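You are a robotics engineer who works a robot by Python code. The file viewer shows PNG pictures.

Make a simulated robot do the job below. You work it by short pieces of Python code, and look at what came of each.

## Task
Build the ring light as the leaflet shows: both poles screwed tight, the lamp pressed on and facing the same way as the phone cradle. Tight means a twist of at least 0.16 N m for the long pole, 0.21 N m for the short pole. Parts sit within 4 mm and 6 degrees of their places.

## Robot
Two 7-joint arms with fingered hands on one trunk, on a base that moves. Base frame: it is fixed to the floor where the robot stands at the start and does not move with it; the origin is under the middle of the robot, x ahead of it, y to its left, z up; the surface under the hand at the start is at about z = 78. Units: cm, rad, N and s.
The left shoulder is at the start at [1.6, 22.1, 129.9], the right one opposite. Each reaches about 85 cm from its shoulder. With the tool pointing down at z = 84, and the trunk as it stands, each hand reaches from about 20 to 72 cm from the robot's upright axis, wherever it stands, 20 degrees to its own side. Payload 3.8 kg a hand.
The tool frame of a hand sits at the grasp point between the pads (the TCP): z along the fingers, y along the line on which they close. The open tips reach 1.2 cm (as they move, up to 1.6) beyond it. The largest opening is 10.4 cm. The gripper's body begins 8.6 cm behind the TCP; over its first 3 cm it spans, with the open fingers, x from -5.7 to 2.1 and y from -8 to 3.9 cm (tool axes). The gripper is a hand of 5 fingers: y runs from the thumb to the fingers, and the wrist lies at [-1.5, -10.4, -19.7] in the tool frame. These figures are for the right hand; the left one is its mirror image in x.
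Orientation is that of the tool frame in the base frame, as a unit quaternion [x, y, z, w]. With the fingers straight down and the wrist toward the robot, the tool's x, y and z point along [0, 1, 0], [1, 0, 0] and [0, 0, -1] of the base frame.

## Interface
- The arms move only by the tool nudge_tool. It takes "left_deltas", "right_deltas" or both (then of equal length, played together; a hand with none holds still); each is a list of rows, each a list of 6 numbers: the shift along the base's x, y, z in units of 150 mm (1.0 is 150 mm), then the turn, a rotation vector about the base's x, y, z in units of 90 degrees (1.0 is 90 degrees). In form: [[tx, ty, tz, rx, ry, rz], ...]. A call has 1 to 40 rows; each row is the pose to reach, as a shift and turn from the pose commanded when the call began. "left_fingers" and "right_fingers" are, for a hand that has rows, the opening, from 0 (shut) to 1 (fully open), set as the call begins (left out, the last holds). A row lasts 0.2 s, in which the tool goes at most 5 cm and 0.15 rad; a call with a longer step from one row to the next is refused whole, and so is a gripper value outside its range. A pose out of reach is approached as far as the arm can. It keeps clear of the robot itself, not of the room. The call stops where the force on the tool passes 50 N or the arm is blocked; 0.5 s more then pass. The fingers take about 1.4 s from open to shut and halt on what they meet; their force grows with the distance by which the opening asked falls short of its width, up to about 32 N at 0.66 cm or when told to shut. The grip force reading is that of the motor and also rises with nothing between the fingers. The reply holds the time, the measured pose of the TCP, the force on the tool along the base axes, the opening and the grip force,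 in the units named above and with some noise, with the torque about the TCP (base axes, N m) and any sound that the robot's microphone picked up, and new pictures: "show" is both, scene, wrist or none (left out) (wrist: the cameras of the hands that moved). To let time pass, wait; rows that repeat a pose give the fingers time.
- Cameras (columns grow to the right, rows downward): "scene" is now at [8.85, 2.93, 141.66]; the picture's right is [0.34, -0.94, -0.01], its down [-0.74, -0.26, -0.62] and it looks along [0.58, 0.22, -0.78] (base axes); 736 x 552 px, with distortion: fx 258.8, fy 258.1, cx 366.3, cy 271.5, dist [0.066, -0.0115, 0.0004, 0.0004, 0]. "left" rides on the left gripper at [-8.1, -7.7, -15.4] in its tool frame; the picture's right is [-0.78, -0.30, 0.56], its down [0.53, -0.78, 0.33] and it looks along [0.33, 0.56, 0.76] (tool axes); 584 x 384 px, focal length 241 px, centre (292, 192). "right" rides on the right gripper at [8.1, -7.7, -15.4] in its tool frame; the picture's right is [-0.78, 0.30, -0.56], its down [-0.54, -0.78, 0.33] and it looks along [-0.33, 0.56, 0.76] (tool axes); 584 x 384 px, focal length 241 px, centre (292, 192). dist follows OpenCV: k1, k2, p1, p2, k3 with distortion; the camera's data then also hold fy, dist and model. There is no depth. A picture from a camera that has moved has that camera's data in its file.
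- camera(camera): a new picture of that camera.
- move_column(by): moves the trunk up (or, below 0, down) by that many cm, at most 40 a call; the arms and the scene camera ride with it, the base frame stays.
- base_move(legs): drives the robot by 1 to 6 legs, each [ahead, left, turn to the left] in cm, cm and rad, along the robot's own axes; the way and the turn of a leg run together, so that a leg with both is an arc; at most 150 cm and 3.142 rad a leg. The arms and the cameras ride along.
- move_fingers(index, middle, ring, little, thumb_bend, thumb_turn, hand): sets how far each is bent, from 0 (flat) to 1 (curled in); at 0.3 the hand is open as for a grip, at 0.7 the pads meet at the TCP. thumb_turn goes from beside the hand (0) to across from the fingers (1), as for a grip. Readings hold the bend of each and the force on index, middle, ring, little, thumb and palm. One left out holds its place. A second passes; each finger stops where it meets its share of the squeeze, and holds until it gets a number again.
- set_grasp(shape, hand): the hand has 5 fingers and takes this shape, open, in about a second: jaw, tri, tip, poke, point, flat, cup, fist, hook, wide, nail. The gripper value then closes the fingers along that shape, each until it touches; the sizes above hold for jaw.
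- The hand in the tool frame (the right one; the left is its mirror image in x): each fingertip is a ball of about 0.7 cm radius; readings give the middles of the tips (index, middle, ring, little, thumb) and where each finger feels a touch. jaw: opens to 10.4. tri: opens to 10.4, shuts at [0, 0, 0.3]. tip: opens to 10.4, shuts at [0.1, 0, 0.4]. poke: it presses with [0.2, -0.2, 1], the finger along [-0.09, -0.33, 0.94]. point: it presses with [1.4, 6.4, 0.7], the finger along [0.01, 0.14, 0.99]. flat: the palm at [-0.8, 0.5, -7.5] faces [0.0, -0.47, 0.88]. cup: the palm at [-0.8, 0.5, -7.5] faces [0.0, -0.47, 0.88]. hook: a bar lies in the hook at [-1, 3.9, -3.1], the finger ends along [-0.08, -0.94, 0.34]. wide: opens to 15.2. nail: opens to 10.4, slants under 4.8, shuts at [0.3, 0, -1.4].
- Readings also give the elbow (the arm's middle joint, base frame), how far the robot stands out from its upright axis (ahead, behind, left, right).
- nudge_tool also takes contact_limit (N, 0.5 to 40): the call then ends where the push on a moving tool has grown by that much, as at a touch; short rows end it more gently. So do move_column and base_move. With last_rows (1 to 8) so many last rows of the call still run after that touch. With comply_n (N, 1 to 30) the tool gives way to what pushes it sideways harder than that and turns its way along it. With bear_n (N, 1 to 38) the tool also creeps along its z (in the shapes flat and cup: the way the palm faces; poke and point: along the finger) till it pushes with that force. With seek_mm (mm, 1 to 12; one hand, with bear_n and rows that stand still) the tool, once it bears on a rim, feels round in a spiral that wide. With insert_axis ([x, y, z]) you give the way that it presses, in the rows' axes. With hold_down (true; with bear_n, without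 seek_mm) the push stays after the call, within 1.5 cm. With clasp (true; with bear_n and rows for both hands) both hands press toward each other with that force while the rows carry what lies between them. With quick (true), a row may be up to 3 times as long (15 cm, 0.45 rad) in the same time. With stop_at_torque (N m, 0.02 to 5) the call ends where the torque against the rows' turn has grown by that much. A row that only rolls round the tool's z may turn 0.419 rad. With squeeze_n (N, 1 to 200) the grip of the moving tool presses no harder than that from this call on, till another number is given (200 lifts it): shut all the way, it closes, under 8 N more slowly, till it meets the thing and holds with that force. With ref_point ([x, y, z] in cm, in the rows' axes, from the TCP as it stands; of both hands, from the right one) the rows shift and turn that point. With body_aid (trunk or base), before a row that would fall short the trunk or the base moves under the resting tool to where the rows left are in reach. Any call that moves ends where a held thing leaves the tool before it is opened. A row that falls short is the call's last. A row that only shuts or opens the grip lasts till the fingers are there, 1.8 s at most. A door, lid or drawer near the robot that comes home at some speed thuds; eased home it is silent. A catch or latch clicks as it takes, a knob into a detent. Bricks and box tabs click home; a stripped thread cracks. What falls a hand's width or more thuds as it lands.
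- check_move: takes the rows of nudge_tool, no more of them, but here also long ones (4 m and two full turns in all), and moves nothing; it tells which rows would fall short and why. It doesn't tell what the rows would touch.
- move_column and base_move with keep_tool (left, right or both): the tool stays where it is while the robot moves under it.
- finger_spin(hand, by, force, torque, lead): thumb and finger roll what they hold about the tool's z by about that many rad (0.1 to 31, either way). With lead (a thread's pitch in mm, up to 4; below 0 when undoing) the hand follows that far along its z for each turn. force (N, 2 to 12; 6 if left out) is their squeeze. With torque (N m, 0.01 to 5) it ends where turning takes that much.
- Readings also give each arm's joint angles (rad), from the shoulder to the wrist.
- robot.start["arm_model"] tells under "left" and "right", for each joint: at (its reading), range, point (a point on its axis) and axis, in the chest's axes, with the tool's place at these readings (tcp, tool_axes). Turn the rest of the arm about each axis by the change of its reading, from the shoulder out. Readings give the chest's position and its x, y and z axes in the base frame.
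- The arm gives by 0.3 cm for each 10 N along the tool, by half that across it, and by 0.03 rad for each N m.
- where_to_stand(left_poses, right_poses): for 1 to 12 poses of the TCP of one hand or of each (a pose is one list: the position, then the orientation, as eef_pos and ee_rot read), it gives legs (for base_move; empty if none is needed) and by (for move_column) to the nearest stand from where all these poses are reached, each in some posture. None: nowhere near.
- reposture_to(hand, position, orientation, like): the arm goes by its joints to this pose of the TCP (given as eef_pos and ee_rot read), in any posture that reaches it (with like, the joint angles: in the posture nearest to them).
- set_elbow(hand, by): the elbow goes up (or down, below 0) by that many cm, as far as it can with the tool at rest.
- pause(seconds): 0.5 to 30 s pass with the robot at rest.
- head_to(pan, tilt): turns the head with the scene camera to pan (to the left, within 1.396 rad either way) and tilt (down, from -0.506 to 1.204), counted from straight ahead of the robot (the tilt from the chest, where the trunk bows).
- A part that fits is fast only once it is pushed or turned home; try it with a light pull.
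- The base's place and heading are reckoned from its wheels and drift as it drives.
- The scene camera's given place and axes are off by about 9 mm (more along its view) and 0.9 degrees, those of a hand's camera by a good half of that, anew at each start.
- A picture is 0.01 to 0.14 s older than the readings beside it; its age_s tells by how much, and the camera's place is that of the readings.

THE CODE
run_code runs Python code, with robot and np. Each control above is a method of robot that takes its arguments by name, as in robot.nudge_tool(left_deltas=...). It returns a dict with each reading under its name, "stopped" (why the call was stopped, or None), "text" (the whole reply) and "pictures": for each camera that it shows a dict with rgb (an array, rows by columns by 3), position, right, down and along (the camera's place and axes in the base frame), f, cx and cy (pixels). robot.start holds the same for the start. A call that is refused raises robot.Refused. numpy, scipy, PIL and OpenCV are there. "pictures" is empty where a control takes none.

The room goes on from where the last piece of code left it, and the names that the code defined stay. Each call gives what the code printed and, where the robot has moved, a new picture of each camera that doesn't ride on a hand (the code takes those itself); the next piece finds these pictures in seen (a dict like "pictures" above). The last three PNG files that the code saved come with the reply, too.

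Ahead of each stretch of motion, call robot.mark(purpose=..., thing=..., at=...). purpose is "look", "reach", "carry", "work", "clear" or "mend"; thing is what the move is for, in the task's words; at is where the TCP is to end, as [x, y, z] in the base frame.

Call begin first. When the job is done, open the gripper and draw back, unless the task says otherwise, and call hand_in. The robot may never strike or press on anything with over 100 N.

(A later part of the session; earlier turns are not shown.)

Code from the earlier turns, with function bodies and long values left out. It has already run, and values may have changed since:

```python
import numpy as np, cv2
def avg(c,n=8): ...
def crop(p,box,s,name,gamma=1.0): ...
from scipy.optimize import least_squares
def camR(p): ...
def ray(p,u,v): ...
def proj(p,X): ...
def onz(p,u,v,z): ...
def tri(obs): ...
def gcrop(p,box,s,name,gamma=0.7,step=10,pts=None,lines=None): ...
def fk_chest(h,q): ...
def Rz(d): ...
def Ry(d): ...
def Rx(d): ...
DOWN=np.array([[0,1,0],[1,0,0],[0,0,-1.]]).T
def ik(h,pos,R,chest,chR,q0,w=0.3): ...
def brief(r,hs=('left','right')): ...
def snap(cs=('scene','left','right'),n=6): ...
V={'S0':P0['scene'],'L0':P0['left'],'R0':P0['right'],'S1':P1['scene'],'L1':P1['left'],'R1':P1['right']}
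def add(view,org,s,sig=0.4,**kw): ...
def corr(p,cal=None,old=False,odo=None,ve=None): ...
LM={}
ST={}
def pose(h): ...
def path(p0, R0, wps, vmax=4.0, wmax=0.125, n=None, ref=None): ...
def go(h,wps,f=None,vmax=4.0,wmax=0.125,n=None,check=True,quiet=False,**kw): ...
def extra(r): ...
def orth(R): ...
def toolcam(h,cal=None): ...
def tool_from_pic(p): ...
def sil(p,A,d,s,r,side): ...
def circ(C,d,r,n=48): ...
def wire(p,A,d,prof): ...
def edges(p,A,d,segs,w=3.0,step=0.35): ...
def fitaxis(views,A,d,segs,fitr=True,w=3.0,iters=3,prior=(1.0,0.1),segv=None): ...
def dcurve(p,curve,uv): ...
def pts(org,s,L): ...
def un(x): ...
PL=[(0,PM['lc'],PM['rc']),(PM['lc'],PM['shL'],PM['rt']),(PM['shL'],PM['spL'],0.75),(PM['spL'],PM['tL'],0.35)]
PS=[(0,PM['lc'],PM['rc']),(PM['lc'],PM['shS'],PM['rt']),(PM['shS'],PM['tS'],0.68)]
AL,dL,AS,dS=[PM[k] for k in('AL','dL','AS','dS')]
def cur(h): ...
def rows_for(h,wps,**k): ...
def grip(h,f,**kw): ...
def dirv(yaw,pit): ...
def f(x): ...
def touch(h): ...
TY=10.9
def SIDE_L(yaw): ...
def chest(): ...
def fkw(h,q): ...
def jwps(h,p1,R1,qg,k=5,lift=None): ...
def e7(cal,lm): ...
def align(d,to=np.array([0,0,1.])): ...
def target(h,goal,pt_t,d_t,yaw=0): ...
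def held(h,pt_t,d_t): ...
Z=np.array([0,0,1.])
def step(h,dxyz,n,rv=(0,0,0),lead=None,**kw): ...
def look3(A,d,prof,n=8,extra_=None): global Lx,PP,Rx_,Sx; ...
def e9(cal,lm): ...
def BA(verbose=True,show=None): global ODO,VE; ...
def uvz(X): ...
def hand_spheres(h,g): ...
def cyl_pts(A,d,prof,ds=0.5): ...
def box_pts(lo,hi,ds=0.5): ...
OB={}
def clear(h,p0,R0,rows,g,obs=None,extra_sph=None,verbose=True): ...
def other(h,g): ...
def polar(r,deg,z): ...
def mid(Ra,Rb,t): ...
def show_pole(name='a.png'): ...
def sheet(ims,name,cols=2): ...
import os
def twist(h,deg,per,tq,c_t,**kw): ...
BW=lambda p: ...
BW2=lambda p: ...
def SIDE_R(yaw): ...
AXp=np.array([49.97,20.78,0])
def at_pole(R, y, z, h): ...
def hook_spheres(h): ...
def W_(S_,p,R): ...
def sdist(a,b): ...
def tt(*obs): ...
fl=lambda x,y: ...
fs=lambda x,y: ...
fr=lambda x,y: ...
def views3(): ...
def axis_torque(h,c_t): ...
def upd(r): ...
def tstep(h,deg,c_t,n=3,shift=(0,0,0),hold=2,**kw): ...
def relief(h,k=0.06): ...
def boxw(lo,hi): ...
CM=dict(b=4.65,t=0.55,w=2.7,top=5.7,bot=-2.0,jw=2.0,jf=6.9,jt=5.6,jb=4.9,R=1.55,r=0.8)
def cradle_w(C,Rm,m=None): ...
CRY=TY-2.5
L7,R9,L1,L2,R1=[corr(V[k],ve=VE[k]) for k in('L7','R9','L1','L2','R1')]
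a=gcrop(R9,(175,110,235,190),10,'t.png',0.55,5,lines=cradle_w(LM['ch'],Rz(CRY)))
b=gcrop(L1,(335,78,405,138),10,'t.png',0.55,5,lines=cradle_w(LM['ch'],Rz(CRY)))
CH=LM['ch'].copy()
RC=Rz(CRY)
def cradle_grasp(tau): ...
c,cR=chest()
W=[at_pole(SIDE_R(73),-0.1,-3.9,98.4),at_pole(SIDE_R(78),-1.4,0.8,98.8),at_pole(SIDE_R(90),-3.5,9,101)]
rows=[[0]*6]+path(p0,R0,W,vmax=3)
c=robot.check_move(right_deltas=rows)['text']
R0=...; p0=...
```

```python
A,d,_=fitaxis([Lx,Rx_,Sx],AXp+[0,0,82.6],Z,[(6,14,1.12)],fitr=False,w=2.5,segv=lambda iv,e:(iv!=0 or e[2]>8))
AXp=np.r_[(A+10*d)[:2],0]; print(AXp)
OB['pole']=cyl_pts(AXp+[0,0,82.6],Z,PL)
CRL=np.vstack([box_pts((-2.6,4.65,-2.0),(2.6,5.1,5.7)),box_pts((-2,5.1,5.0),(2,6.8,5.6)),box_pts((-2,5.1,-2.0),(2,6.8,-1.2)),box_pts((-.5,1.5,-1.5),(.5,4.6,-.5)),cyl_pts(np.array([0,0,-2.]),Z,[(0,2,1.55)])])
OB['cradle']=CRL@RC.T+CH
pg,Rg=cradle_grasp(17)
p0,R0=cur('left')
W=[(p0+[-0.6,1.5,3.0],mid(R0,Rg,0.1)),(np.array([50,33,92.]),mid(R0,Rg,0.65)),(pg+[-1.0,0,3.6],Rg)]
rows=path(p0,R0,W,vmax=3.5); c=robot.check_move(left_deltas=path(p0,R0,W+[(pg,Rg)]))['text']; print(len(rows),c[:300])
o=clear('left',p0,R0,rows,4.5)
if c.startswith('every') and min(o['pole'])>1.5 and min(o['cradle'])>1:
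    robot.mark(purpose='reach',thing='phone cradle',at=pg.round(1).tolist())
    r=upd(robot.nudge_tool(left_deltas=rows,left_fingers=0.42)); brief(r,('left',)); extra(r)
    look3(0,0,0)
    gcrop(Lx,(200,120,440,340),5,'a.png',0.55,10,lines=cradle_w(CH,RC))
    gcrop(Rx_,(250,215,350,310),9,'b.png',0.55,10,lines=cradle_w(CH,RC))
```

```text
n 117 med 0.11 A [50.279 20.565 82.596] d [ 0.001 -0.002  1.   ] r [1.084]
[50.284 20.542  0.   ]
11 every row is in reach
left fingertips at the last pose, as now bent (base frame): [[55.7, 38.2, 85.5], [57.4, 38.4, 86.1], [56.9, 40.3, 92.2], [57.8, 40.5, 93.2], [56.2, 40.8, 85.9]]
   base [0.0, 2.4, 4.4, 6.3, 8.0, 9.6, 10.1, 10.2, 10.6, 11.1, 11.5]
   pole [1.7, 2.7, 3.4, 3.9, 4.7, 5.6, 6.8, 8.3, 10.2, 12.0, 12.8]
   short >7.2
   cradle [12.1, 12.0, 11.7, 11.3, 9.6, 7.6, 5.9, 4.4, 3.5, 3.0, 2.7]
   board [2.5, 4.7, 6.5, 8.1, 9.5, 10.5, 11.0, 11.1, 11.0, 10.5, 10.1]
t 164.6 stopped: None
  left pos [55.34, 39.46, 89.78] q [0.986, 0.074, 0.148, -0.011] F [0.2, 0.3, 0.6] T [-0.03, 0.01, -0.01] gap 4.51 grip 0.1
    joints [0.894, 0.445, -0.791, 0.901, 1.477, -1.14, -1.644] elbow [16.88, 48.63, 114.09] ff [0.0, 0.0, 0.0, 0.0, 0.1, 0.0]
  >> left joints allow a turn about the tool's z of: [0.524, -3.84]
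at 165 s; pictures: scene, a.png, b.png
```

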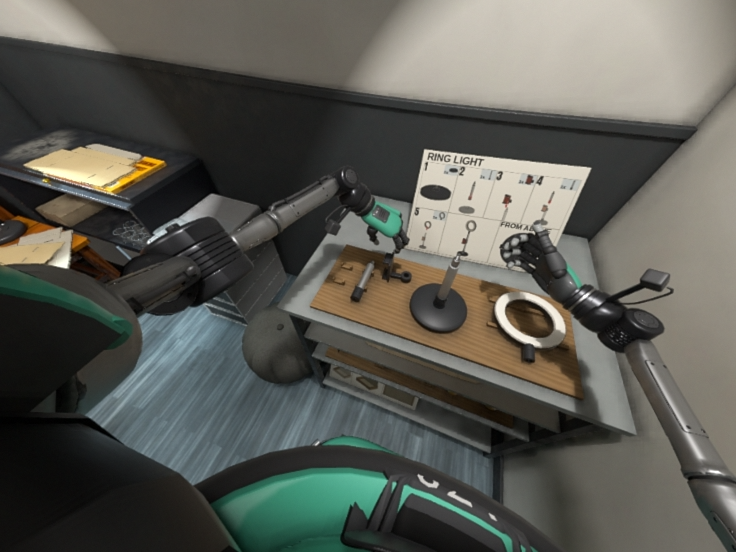

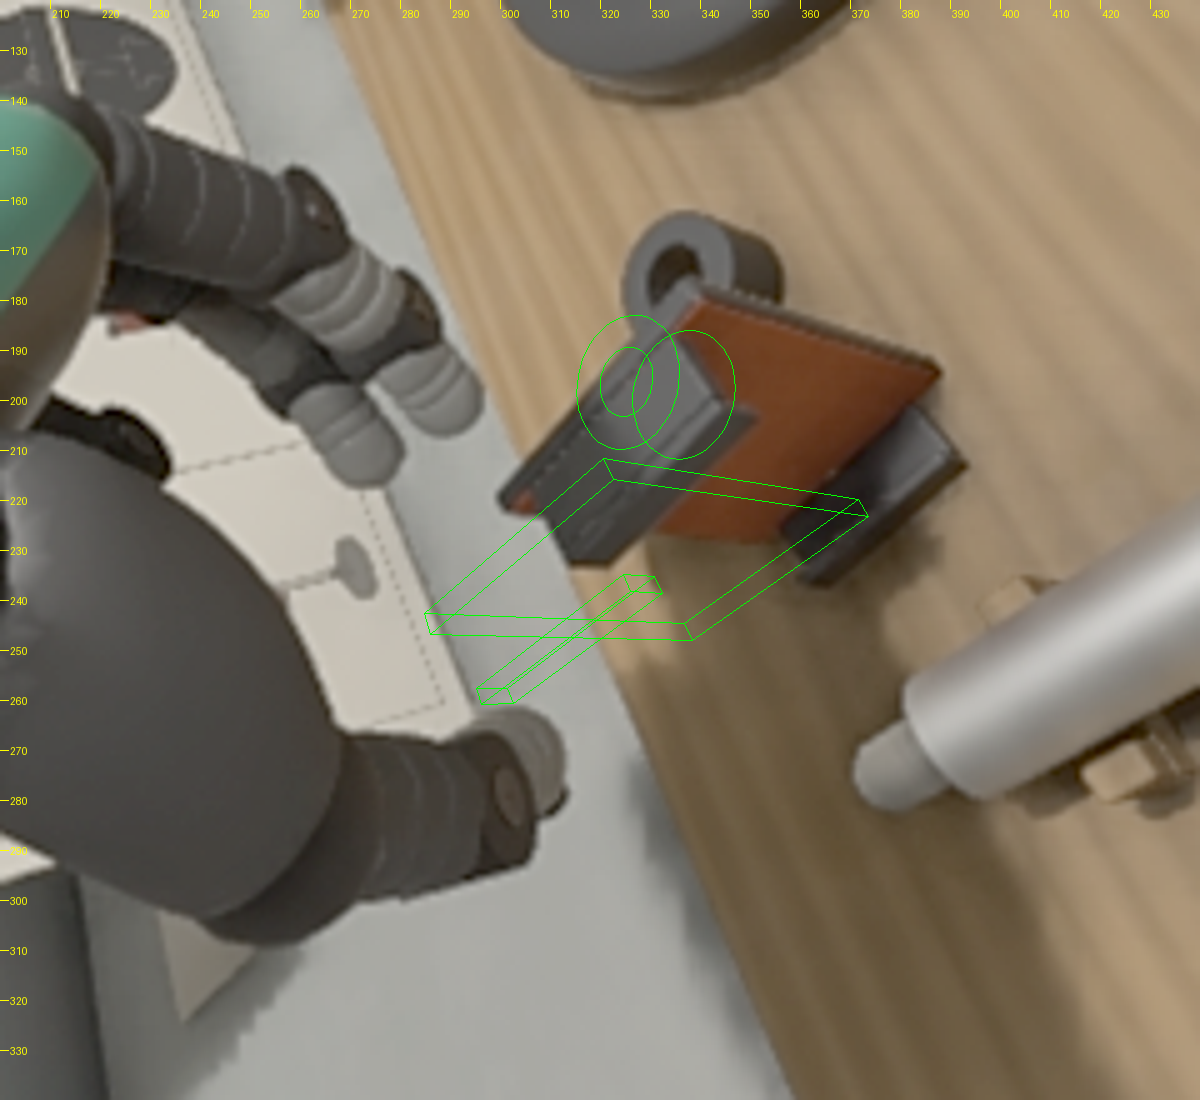

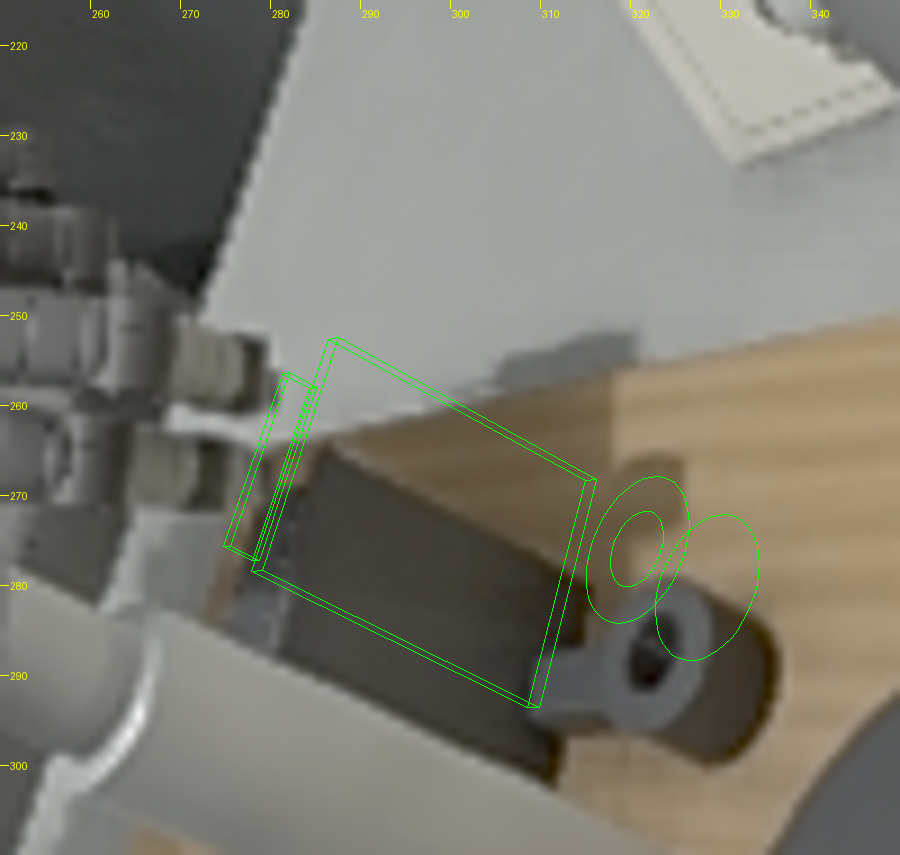

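```python
print(ST['text'])
gcrop(Sx,(340,200,480,345),8,'a.png',0.55,10,lines=cradle_w(CH,RC)+wire(Sx,AXp+[0,0,82.6],Z,PL)+wire(Sx,AS,dS,PS))
gcrop(Lx,(0,0,584,384),2.4,'b.png',0.6,20,lines=cradle_w(CH,RC)+wire(Lx,AXp+[0,0,82.6],Z,PL)+wire(Lx,AS,dS,PS))
gcrop(Rx_,(200,180,460,384),5,'c.png',0.6,10,lines=cradle_w(CH,RC)+wire(Rx_,AXp+[0,0,82.6],Z,PL)+wire(Rx_,AS,dS,PS))
print(tri([(Lx,334.6,174.4),(Rx_,322,287.2)]),CH)
```

```text
time_s: 164.6
left_eef_pos: [55.34, 39.46, 89.78]
left_ee_rot: [0.986, 0.074, 0.148, -0.011]
left_wrist_force: [0.2, 0.3, 0.6]
left_torque: [-0.03, 0.01, -0.01]
left_finger_gap: 4.51
left_grip_force: 0.1
left_shape: tri
left_bend: [0.53, 0.53, 0.95, 0.96, 0.52, 1.0]
left_finger forces: [0.0, 0.0, 0.0, 0.0, 0.1, 0.0]
left_fingertips: [[-0.86, 2.89, 0.46], [0.88, 2.9, 0.4], [2.59, -0.71, -5.55], [3.66, -0.77, -6.23], [0.0, -2.99, 0.29]]
left_joint angles: [0.894, 0.445, -0.791, 0.901, 1.477, -1.14, -1.644]
left_elbow: [16.88, 48.63, 114.09]
right_eef_pos: [55.44, 12.72, 100.43]
right_ee_rot: [-0.462, -0.543, -0.442, 0.544]
right_wrist_force: [0.3, -0.5, 0.0]
right_torque: [0.0, -0.01, -0.01]
right_finger_gap: 3.99
right_grip_force: 0.0
right_shape: hook
right_bend: [0.6, 0.52, 0.58, 0.67, 0.77, 0.13]
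right_finger forces: [0.1, 0.0, 0.1, 0.0, 0.1, 0.0]
right_fingertips: [[0.79, 3.29, -1.62], [-1.04, 3.72, -1.1], [-2.79, 3.01, -1.5], [-4.64, 2.06, -2.95], [4.9, 4.77, -4.14]]
right_joint angles: [0.298, 0.387, -0.264, 1.304, 2.04, -0.785, -0.065]
right_elbow: [17.48, -17.83, 104.2]
left joints allow a turn about the tool's z of: [0.524, -3.84]
trunk travel left (down, up): [-37.1, 8.6]
robot x, y, heading: [-0.06, 12.18, 0.19]
stands out: [64.0, 33.6, 40.2, 39.1]
chest position: [-2.58, 11.42, 130.04]
chest axes: [[0.9819, 0.1884, -0.021], [-0.1885, 0.9821, 0.0], [0.0206, 0.0039, 0.9998]]
head pan, tilt: [0.351, 0.88]
(array([55.205, 32.294, 81.302]), [[-1.0, 0.7], [0.1, 0.8]]) [57.249 33.911 81.205]
at 165 s; pictures: a.png, b.png, c.png
```

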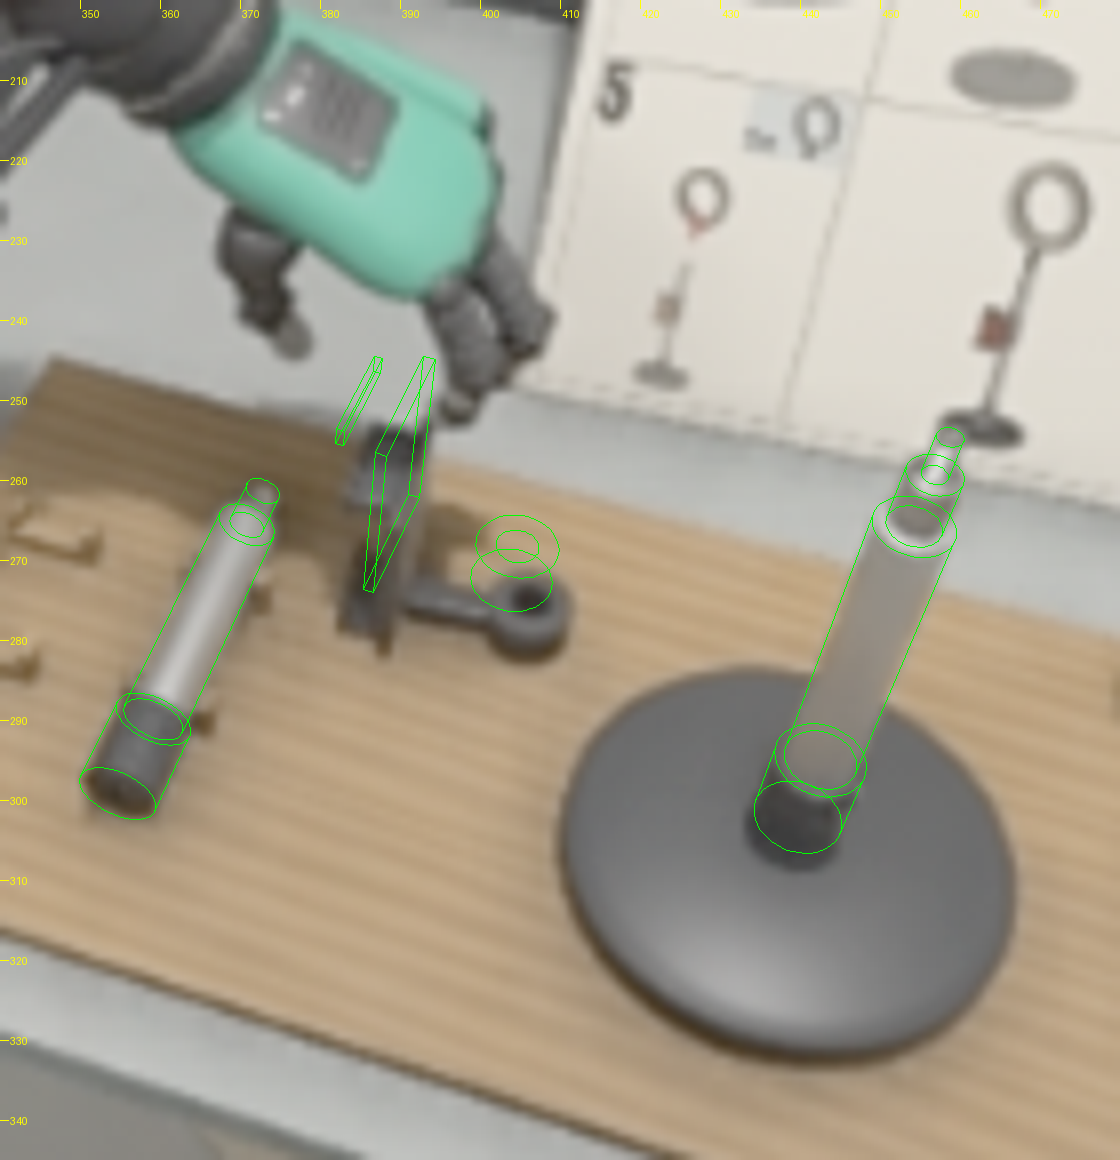

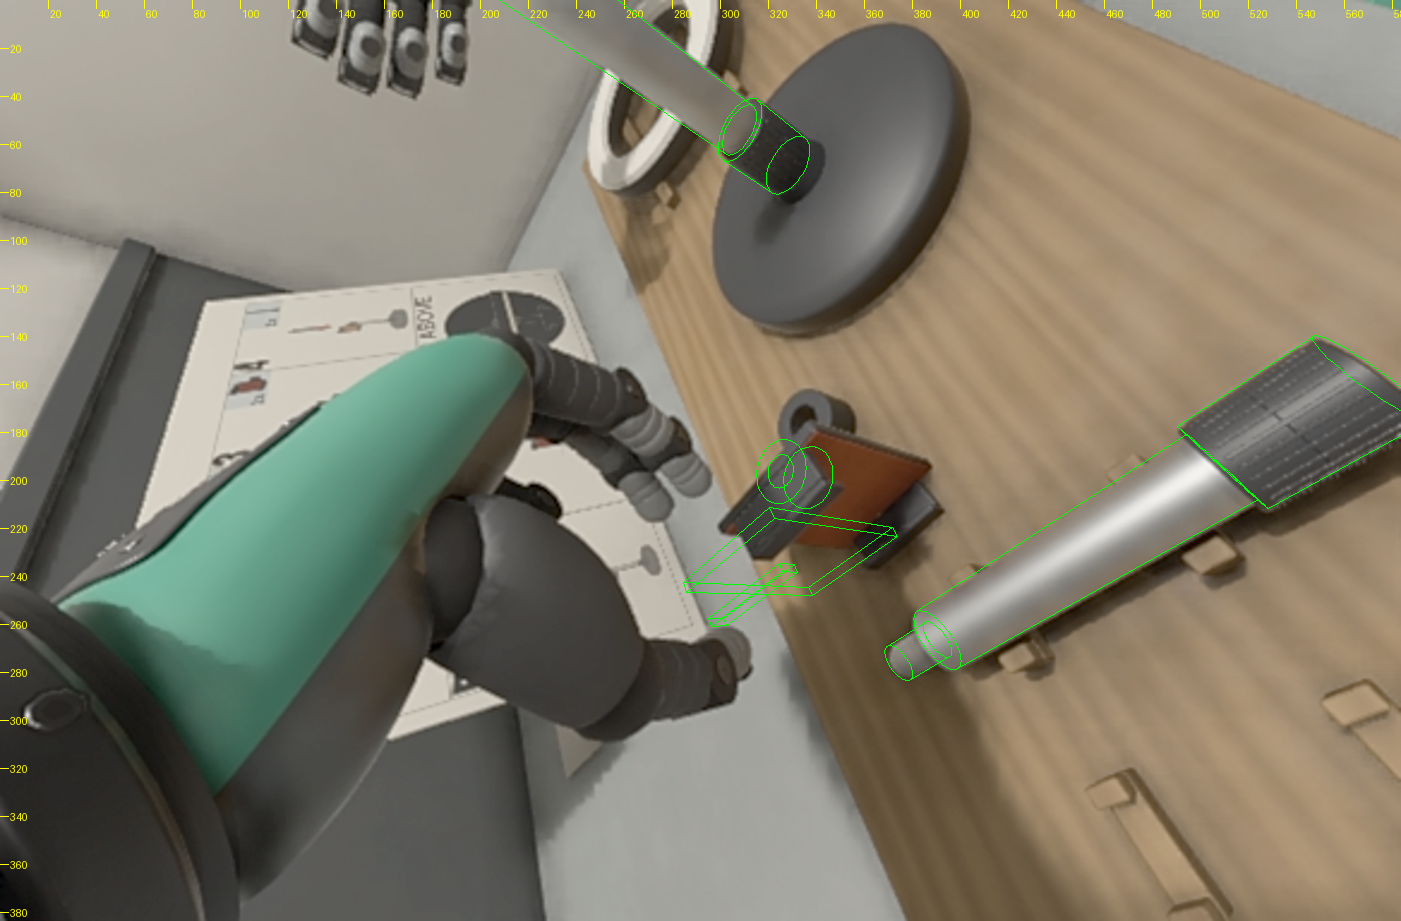

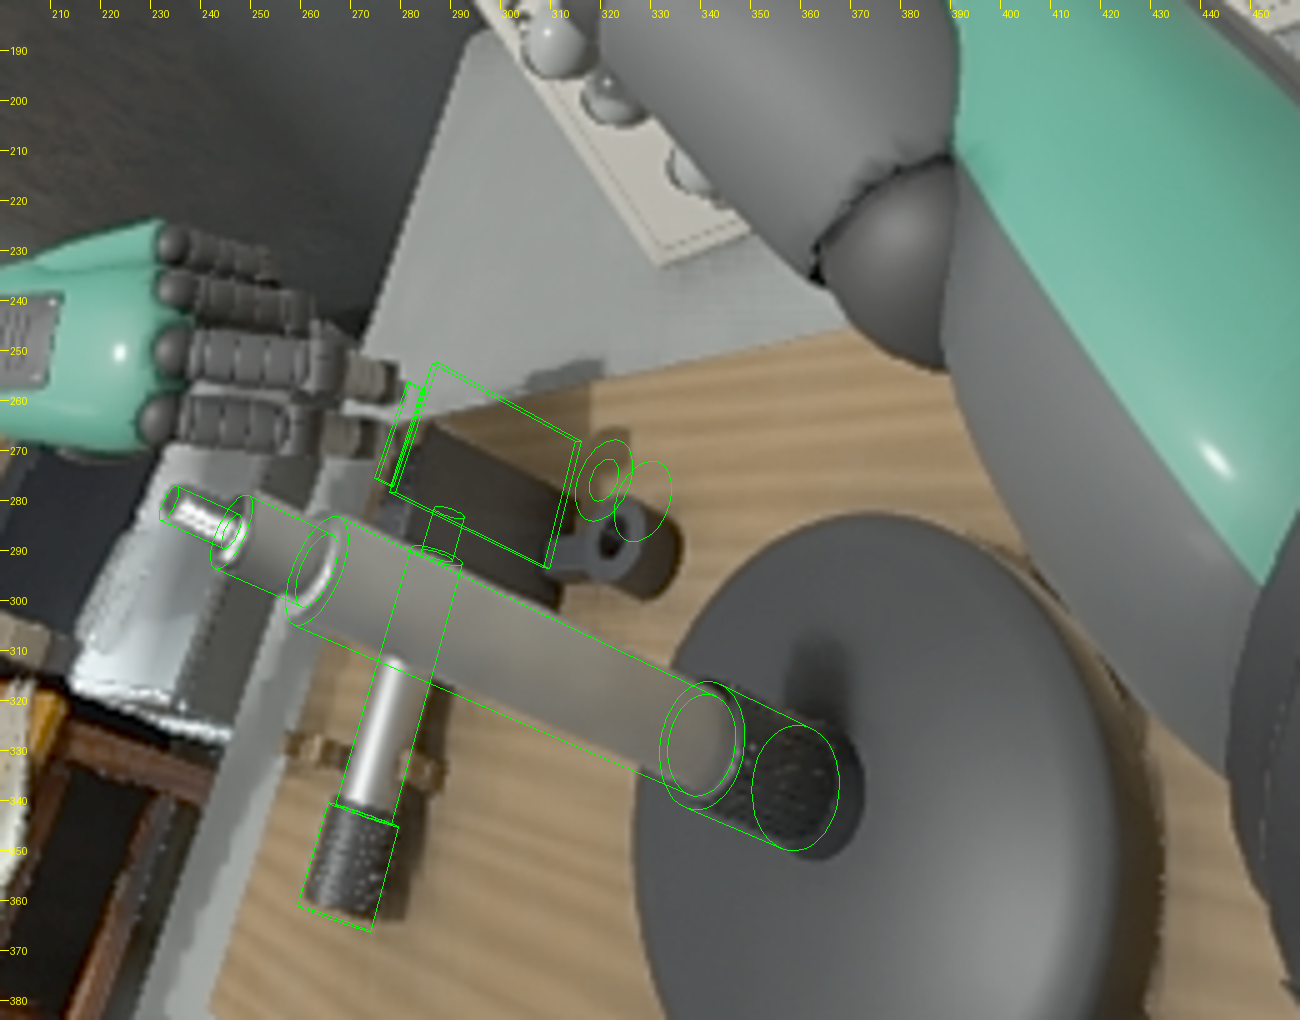

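```python
m=CM
co=[(Lx,(200+697/5,120+282/5),(-m['w'],m['b'],m['top'])),(Lx,(200+497/5,120+497/5),(m['w'],m['b'],m['top'])),(Lx,(200+942/5,120+375/5),(-m['w'],m['b']+m['t'],m['bot'])),
    (Lx,(200+757/5,120+415/5),(-m['jw'],m['jf'],m['jb'])),(Lx,(200+610/5,120+567/5),(m['jw'],m['jf'],m['jb'])),(Lx,(334.6,174.4),(0,0,0)),
    (Rx_,(250+333/9,215+447/9),(m['w'],m['b'],m['top'])),(Rx_,(250+558/9,215+785/9),(-m['w'],m['b'],m['bot'])),(Rx_,(322,287.2),(0,0,0)),(Sx,(340+531/8,200+598/8),(0,0,0))]
def f(x): return np.r_[np.concatenate([proj(p,x[:3]+Rz(x[3])@np.array(X))[0]-uv for p,uv,X in co])/0.6,(x[2]-81.2)/0.08]
s=least_squares(f,[55.2,32.3,81.2,CRY]); print(s.x,s.fun.round(1))
CH=s.x[:3].copy(); CRY=s.x[3]; RC=Rz(CRY); OB['cradle']=CRL@RC.T+CH
gcrop(Lx,(280,150,410,250),9,'a.png',0.55,10,lines=cradle_w(CH,RC))
gcrop(Rx_,(260,245,350,310),9,'b.png',0.55,10,lines=cradle_w(CH,RC))
c,cR=chest()
for tau in (0,5,10,15):
    q,e,pp=ik('left',*cradle_grasp(tau),c,cR,np.array(ST['left_joint angles'])); print(tau,q.round(2),round(e,2))
```

```text
[55.244 32.383 81.089 14.827] [-4.6  1.1  1.1 -1.5 -0.4  0.8 -0.   0.1 -2.2  0.9  0.3  3.1 -0.9  1.5 -0.5 10.9  1.2  1.6 -0.1  0.5 -1.4]
0 [ 1.05  0.22 -0.82  0.42  1.48 -1.27 -1.61] 0.02
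5 [ 0.94  0.34 -0.82  0.7   1.47 -1.2  -1.52] 0.0
10 [ 0.87  0.41 -0.82  0.87  1.45 -1.12 -1.49] 0.0
15 [ 0.8   0.47 -0.81  1.    1.42 -1.04 -1.48] 0.0
at 165 s; pictures: a.png, b.png
```

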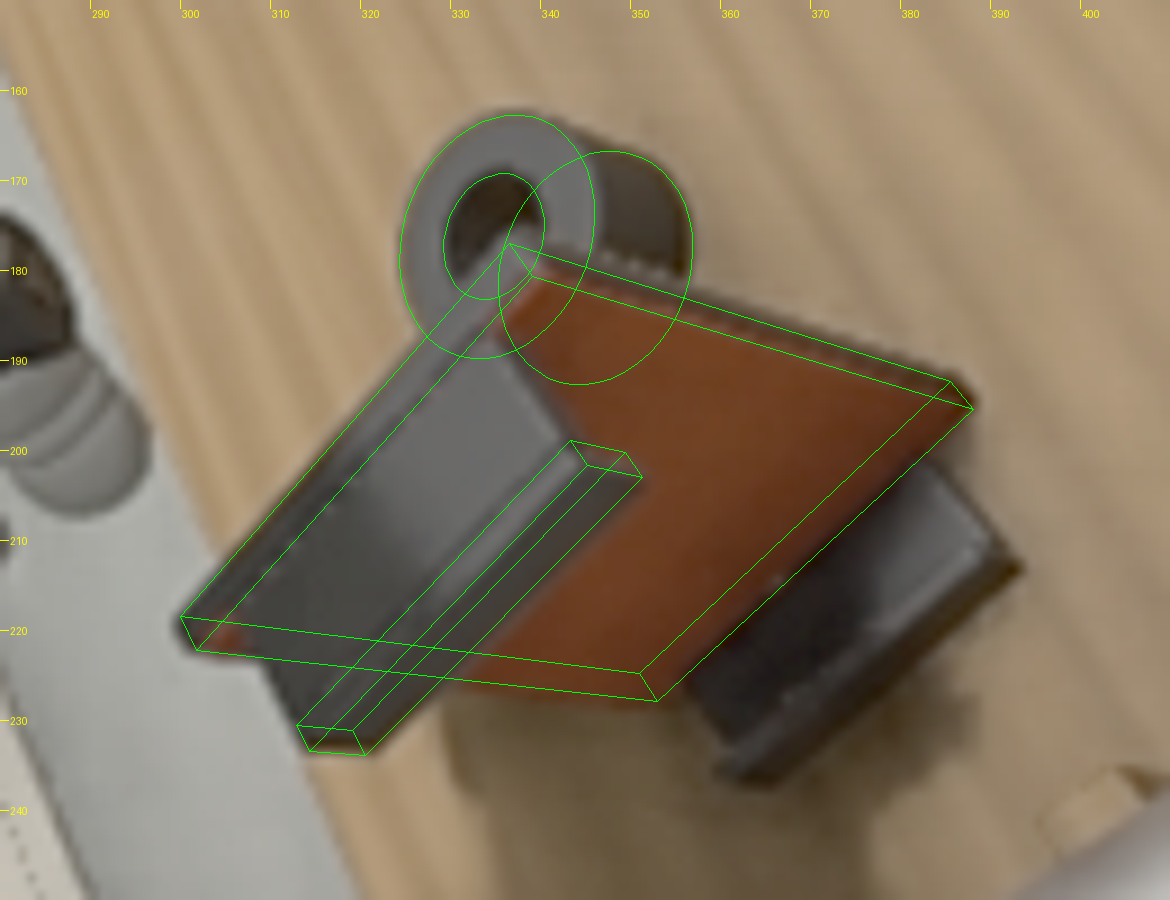

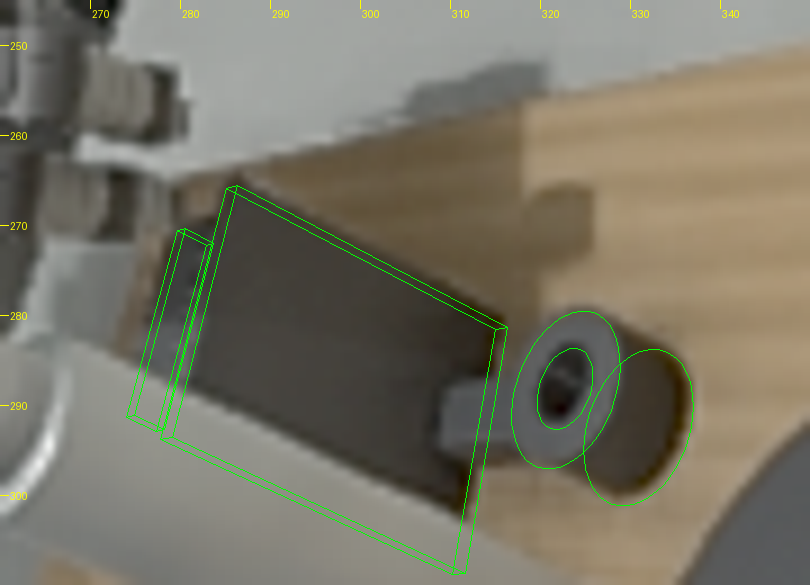

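```python
co=[c_ for i,c_ in enumerate(co) if i not in (0,7)]
s=least_squares(f,s.x); print(s.x,s.fun.round(1))
CH=s.x[:3].copy(); CRY=s.x[3]; RC=Rz(CRY); OB['cradle']=CRL@RC.T+CH
pg,Rg=cradle_grasp(6); pg[2]-=0.04
robot.mark(purpose='reach',thing='phone cradle',at=pg.round(1).tolist())
r=go('left',[(pg+[0,0,2.2],Rg),(pg,Rg)],vmax=1.5)
p,R=cur('left'); print('err',p-pg,np.array(ST['left_eef_pos'])-pg)
look3(0,0,0)
T=np.array(ST['left_fingertips'])[[0,1,4]]@R.T+p; print((T-CH)@RC)
gcrop(Lx,(240,150,400,310),6,'a.png',0.55,10,lines=cradle_w(CH,RC))
gcrop(Rx_,(250,245,350,310),9,'b.png',0.55,10,lines=cradle_w(CH,RC),pts=T)
```

```text
[55.218 32.394 81.149 15.058] [ 0.9 -1.7 -0.3  0.2 -0.  -0.6 -2.2  0.6  0.   2.9 -1.6  1.7  0.7  1.6 -0.1  0.3 -0.6]
t 166.2 stopped: None
  left pos [53.75, 37.5, 86.66] q [0.99, 0.131, 0.053, -0.009] F [-0.4, -0.4, -1.0] T [-0.02, 0.0, 0.0] gap 4.51 grip 0.0
    joints [0.911, 0.361, -0.817, 0.771, 1.45, -1.175, -1.489] elbow [18.44, 46.5, 113.95] ff [0.1, 0.1, 0.0, 0.0, 0.0, 0.1]
  >> left joints allow a turn about the tool's z of: [0.175, -3.142]
err [ 0.005 -0.167 -0.173] [ 0.047 -0.389 -0.057]
[[-0.879  2.65   4.832]
 [ 0.845  2.639  5.078]
 [-0.042  8.529  5.121]]
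at 166 s; pictures: scene, a.png, b.png
```

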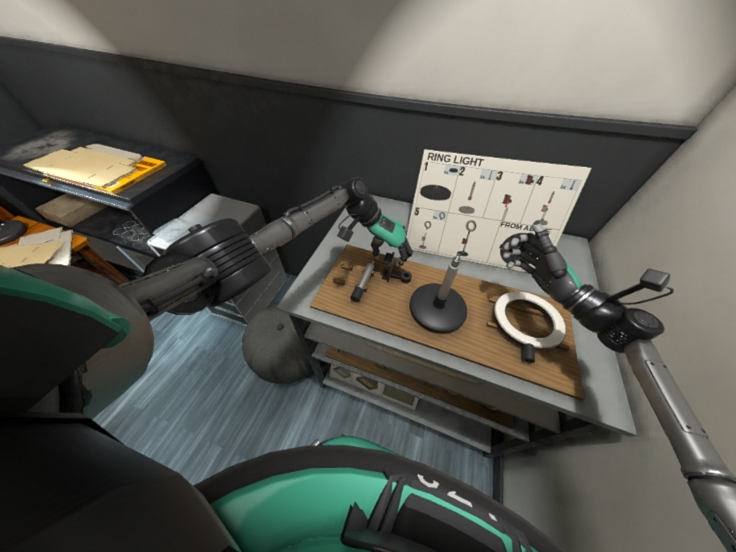

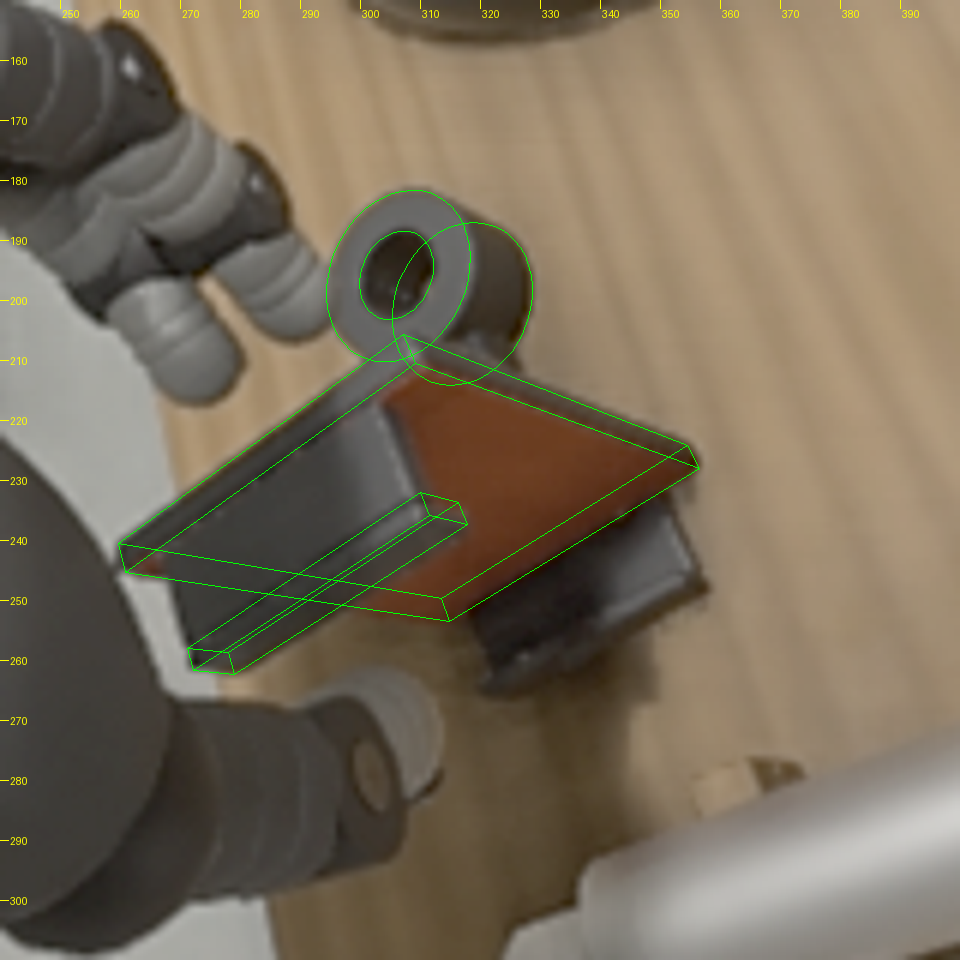

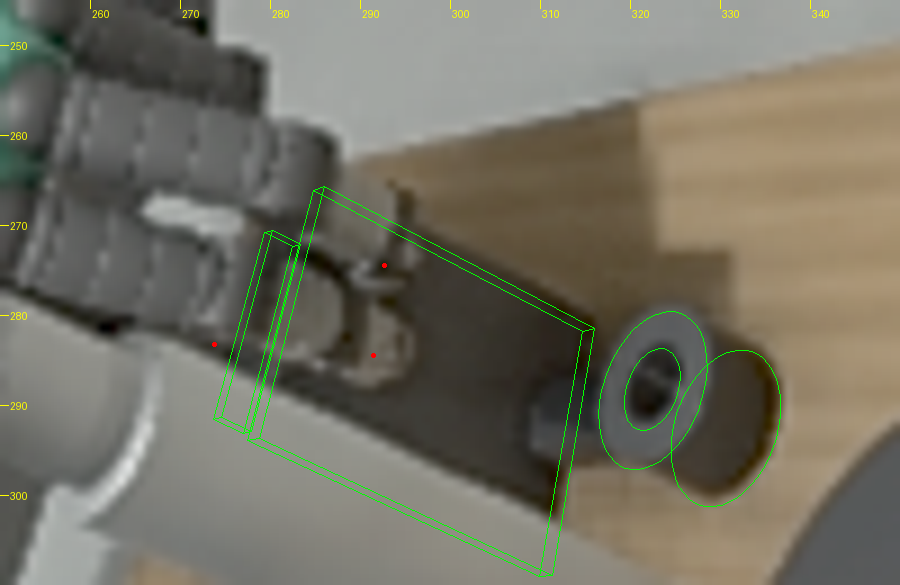

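```python
dp=RC@np.array([0,0.15,0.15])
r=upd(robot.nudge_tool(left_deltas=[list(dp/15)+[0,0,0]]*6,left_fingers=0.0,squeeze_n=10)); brief(r,('left',)); touch('left'); extra(r); print(r.get('left_mean force'))
look3(0,0,0); p,R=cur('left')
tc=np.array([t for t in ST['left_touch'] if t is not None]); print((tc@R.T+p-CH)@RC)
gcrop(Lx,(240,150,400,310),6,'a.png',0.55,10,lines=cradle_w(CH,RC))
gcrop(Rx_,(250,245,350,310),9,'b.png',0.55,10,lines=cradle_w(CH,RC))
```

```text
t 167.9 stopped: None
  left pos [53.63, 37.67, 86.88] q [0.99, 0.131, 0.053, -0.011] F [-0.3, -0.7, -0.4] T [0.01, -0.02, -0.03] gap 1.87 grip 10.0
    joints [0.909, 0.368, -0.815, 0.78, 1.45, -1.176, -1.487] elbow [18.08, 46.19, 113.79] ff [4.7, 4.4, 0.0, 0.0, 9.3, 0.0]
  gap 1.87 grip 10.0 ff [4.7, 4.4, 0.0, 0.0, 9.3, 0.0] 
  tips [[-0.89, 1.37, 0.42], [0.78, 1.36, 0.41], [2.49, -0.75, -5.93], [3.64, -0.75, -6.48], [0.02, -1.88, 0.3]] 
  touch [[-0.82, 0.89, 0.37], [0.9, 0.89, 0.4], None, None, [-0.01, -1.35, 0.32]]
  >> left joints allow a turn about the tool's z of: [0.175, -3.142]
[-0.19, -0.01, 0.41]
[[-0.904  4.755  5.236]
 [ 0.81   4.755  5.391]
 [-0.104  6.995  5.382]]
at 168 s; pictures: scene, a.png, b.png
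```

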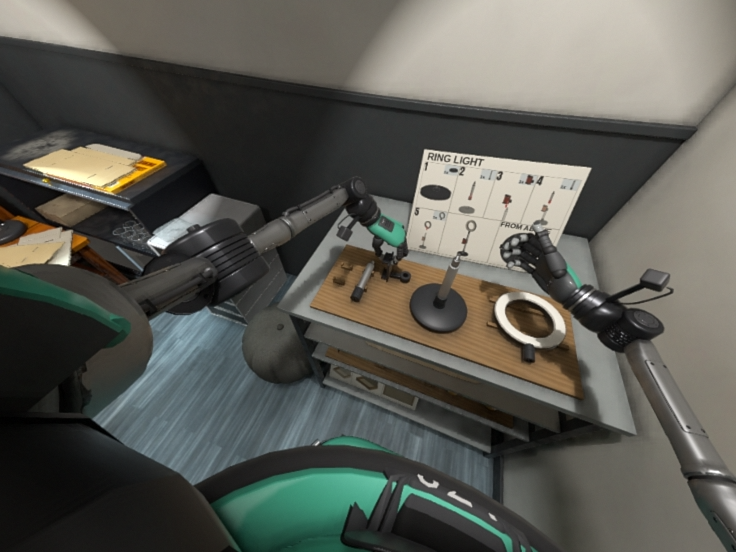

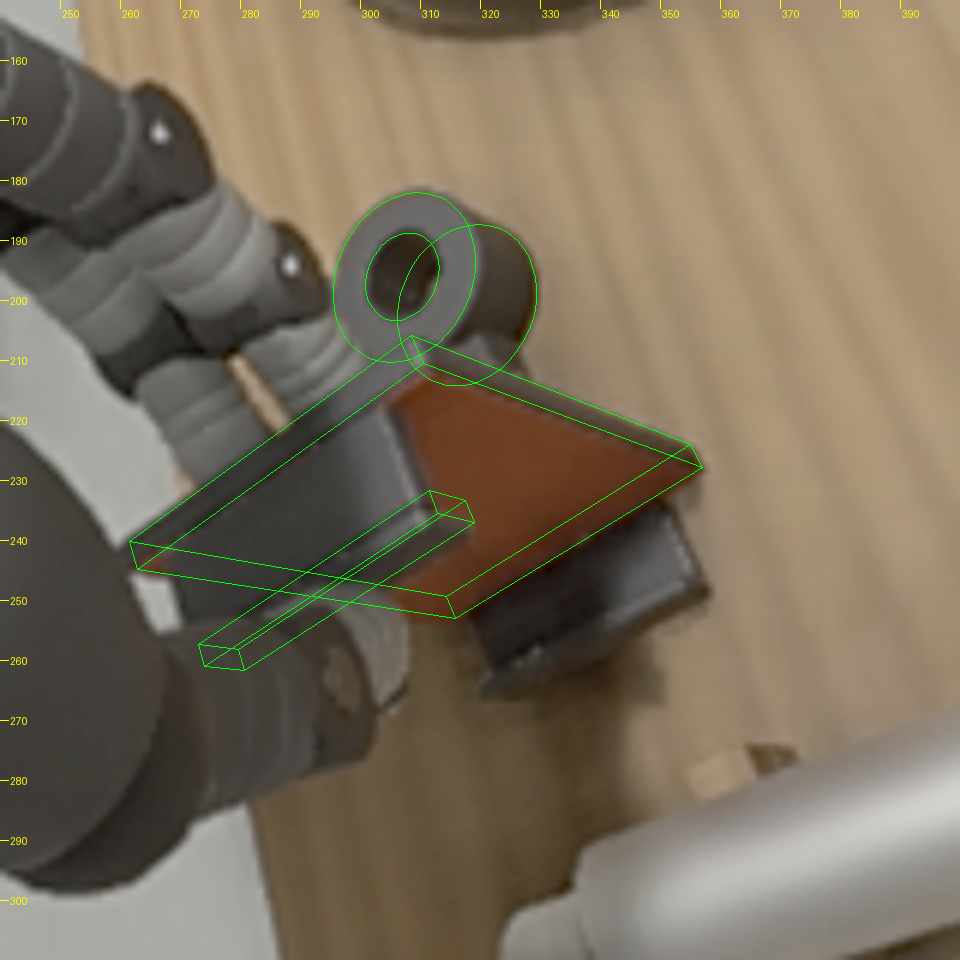

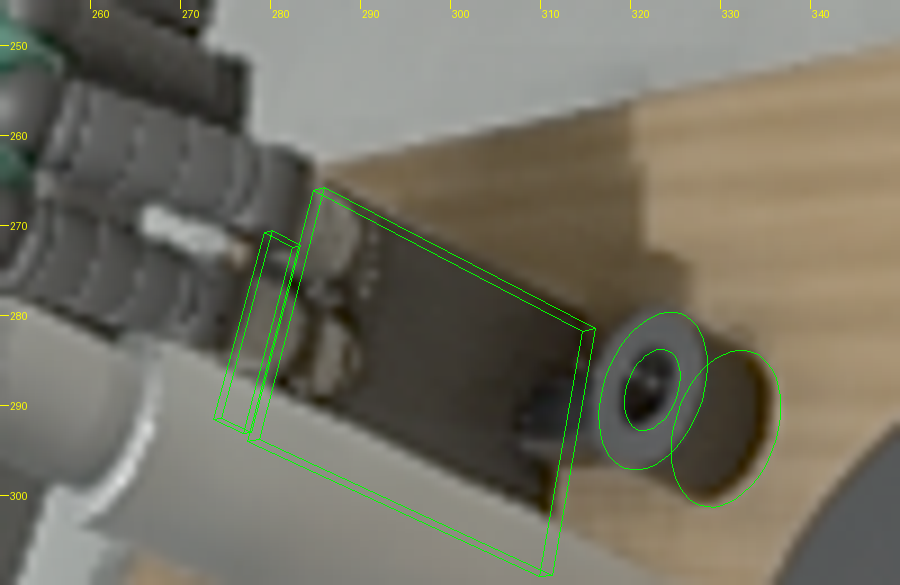

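```python
p0,R0=cur('left')
hole_t=R0.T@(CH+RC@[0,0.1,0]-p0); Rc_t=R0.T@RC
def cradle_pose(C,yaw):
    R=Rz(yaw)@Rc_t.T; return np.array(C)-R@hole_t,R
ex=np.c_[(CRL[::6]@Rc_t.T+hole_t),np.zeros(len(CRL[::6]))]
ok=False
for face in (100,92):
    pe,Re=cradle_pose(AXp+[0,0,104.3],TY+face)
    W=[(p0+[0,0,5],R0),(np.array([49.5,32,103.]),mid(R0,Re,0.42)),(np.array([45.8,23.5,110.3]),mid(R0,Re,0.85)),(pe,Re)]
    rows=path(p0,R0,W); c=robot.check_move(left_deltas=path(p0,R0,W+[(pe-[0,0,5],Re)]))['text']; print(face,len(rows),c[:300])
    if c.startswith('every'): ok=True; break
o=clear('left',p0,R0,rows,2,{'pole':OB['pole'],'short':OB['short'],'right':W_(hook_spheres('right'),*cur('right'))},extra_sph=ex)
if ok and min(o['pole'])>0.8:
    robot.mark(purpose='carry',thing='phone cradle',at=pe.round(1).tolist())
    r=upd(robot.nudge_tool(left_deltas=rows,squeeze_n=12)); brief(r,('left',)); extra(r); touch('left')
    look3(0,0,0); p,R=cur('left'); C=p+R@hole_t; Rm=R@Rc_t; print(C-AXp,Rm[:,2])
    A=AXp+[0,0,82.6]
    gcrop(Lx,(240,140,420,310),6,'a.png',0.55,10,lines=cradle_w(C,Rm)+wire(Lx,A,Z,PL))
    gcrop(Rx_,(100,210,300,384),6,'b.png',0.55,10,lines=cradle_w(C,Rm)+wire(Rx_,A,Z,PL))
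    gcrop(Sx,(410,220,530,330),8,'c.png',0.55,10,lines=cradle_w(C,Rm)+wire(Sx,A,Z,PL))
```

```text
100 17 every row is in reach
left fingertips at the last pose, as now bent (base frame): [[46.7, 18.1, 104.6], [46.1, 19.8, 104.8], [43.8, 19.9, 111.2], [43.4, 20.8, 111.9], [43.3, 17.8, 104.8]]
   pole [11.4, 11.4, 11.4, 11.1, 10.2, 9.1, 8.0, 7.1, 6.3, 5.6, 5.0, 4.4, 3.8, 3.0, 2.2, 2.1, 2.2]
   short >3.1
   right >9.5
   board [1.6, 4.8, 7.4, 9.6, 11.5, 13.2, 14.8, 16.3, 17.8, 19.4, 21.0, 22.3, 23.2, 23.6, 23.6, 23.4, 23.3]
t 171.7 stopped: None
  left pos [45.14, 18.43, 110.1] q [0.565, 0.823, 0.03, -0.044] F [-0.1, 0.0, 0.3] T [0.03, 0.03, -0.03] gap 1.63 grip 12.1
    joints [1.079, 0.173, -1.082, 1.803, 0.389, -2.012, 1.213] elbow [22.39, 41.19, 116.9] ff [6.3, 5.3, 0.1, 0.0, 11.7, 0.0]
  >> left joints allow a turn about the tool's z of: [3.142, -1.92]
  gap 1.63 grip 12.1 ff [6.3, 5.3, 0.1, 0.0, 11.7, 0.0] 
  tips [[-0.89, 1.37, 0.42], [0.92, 1.37, 0.4], [2.48, -0.34, -6.56], [3.76, -0.5, -7.1], [0.02, -1.88, 0.3]] 
  touch [[-0.88, 0.9, 0.32], [0.91, 0.93, 0.34], None, None, [0.0, -1.39, 0.33]]
[  0.026   0.08  104.559] [-0.005 -0.001  1.   ]
at 172 s; pictures: scene, a.png, b.png, c.png
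```

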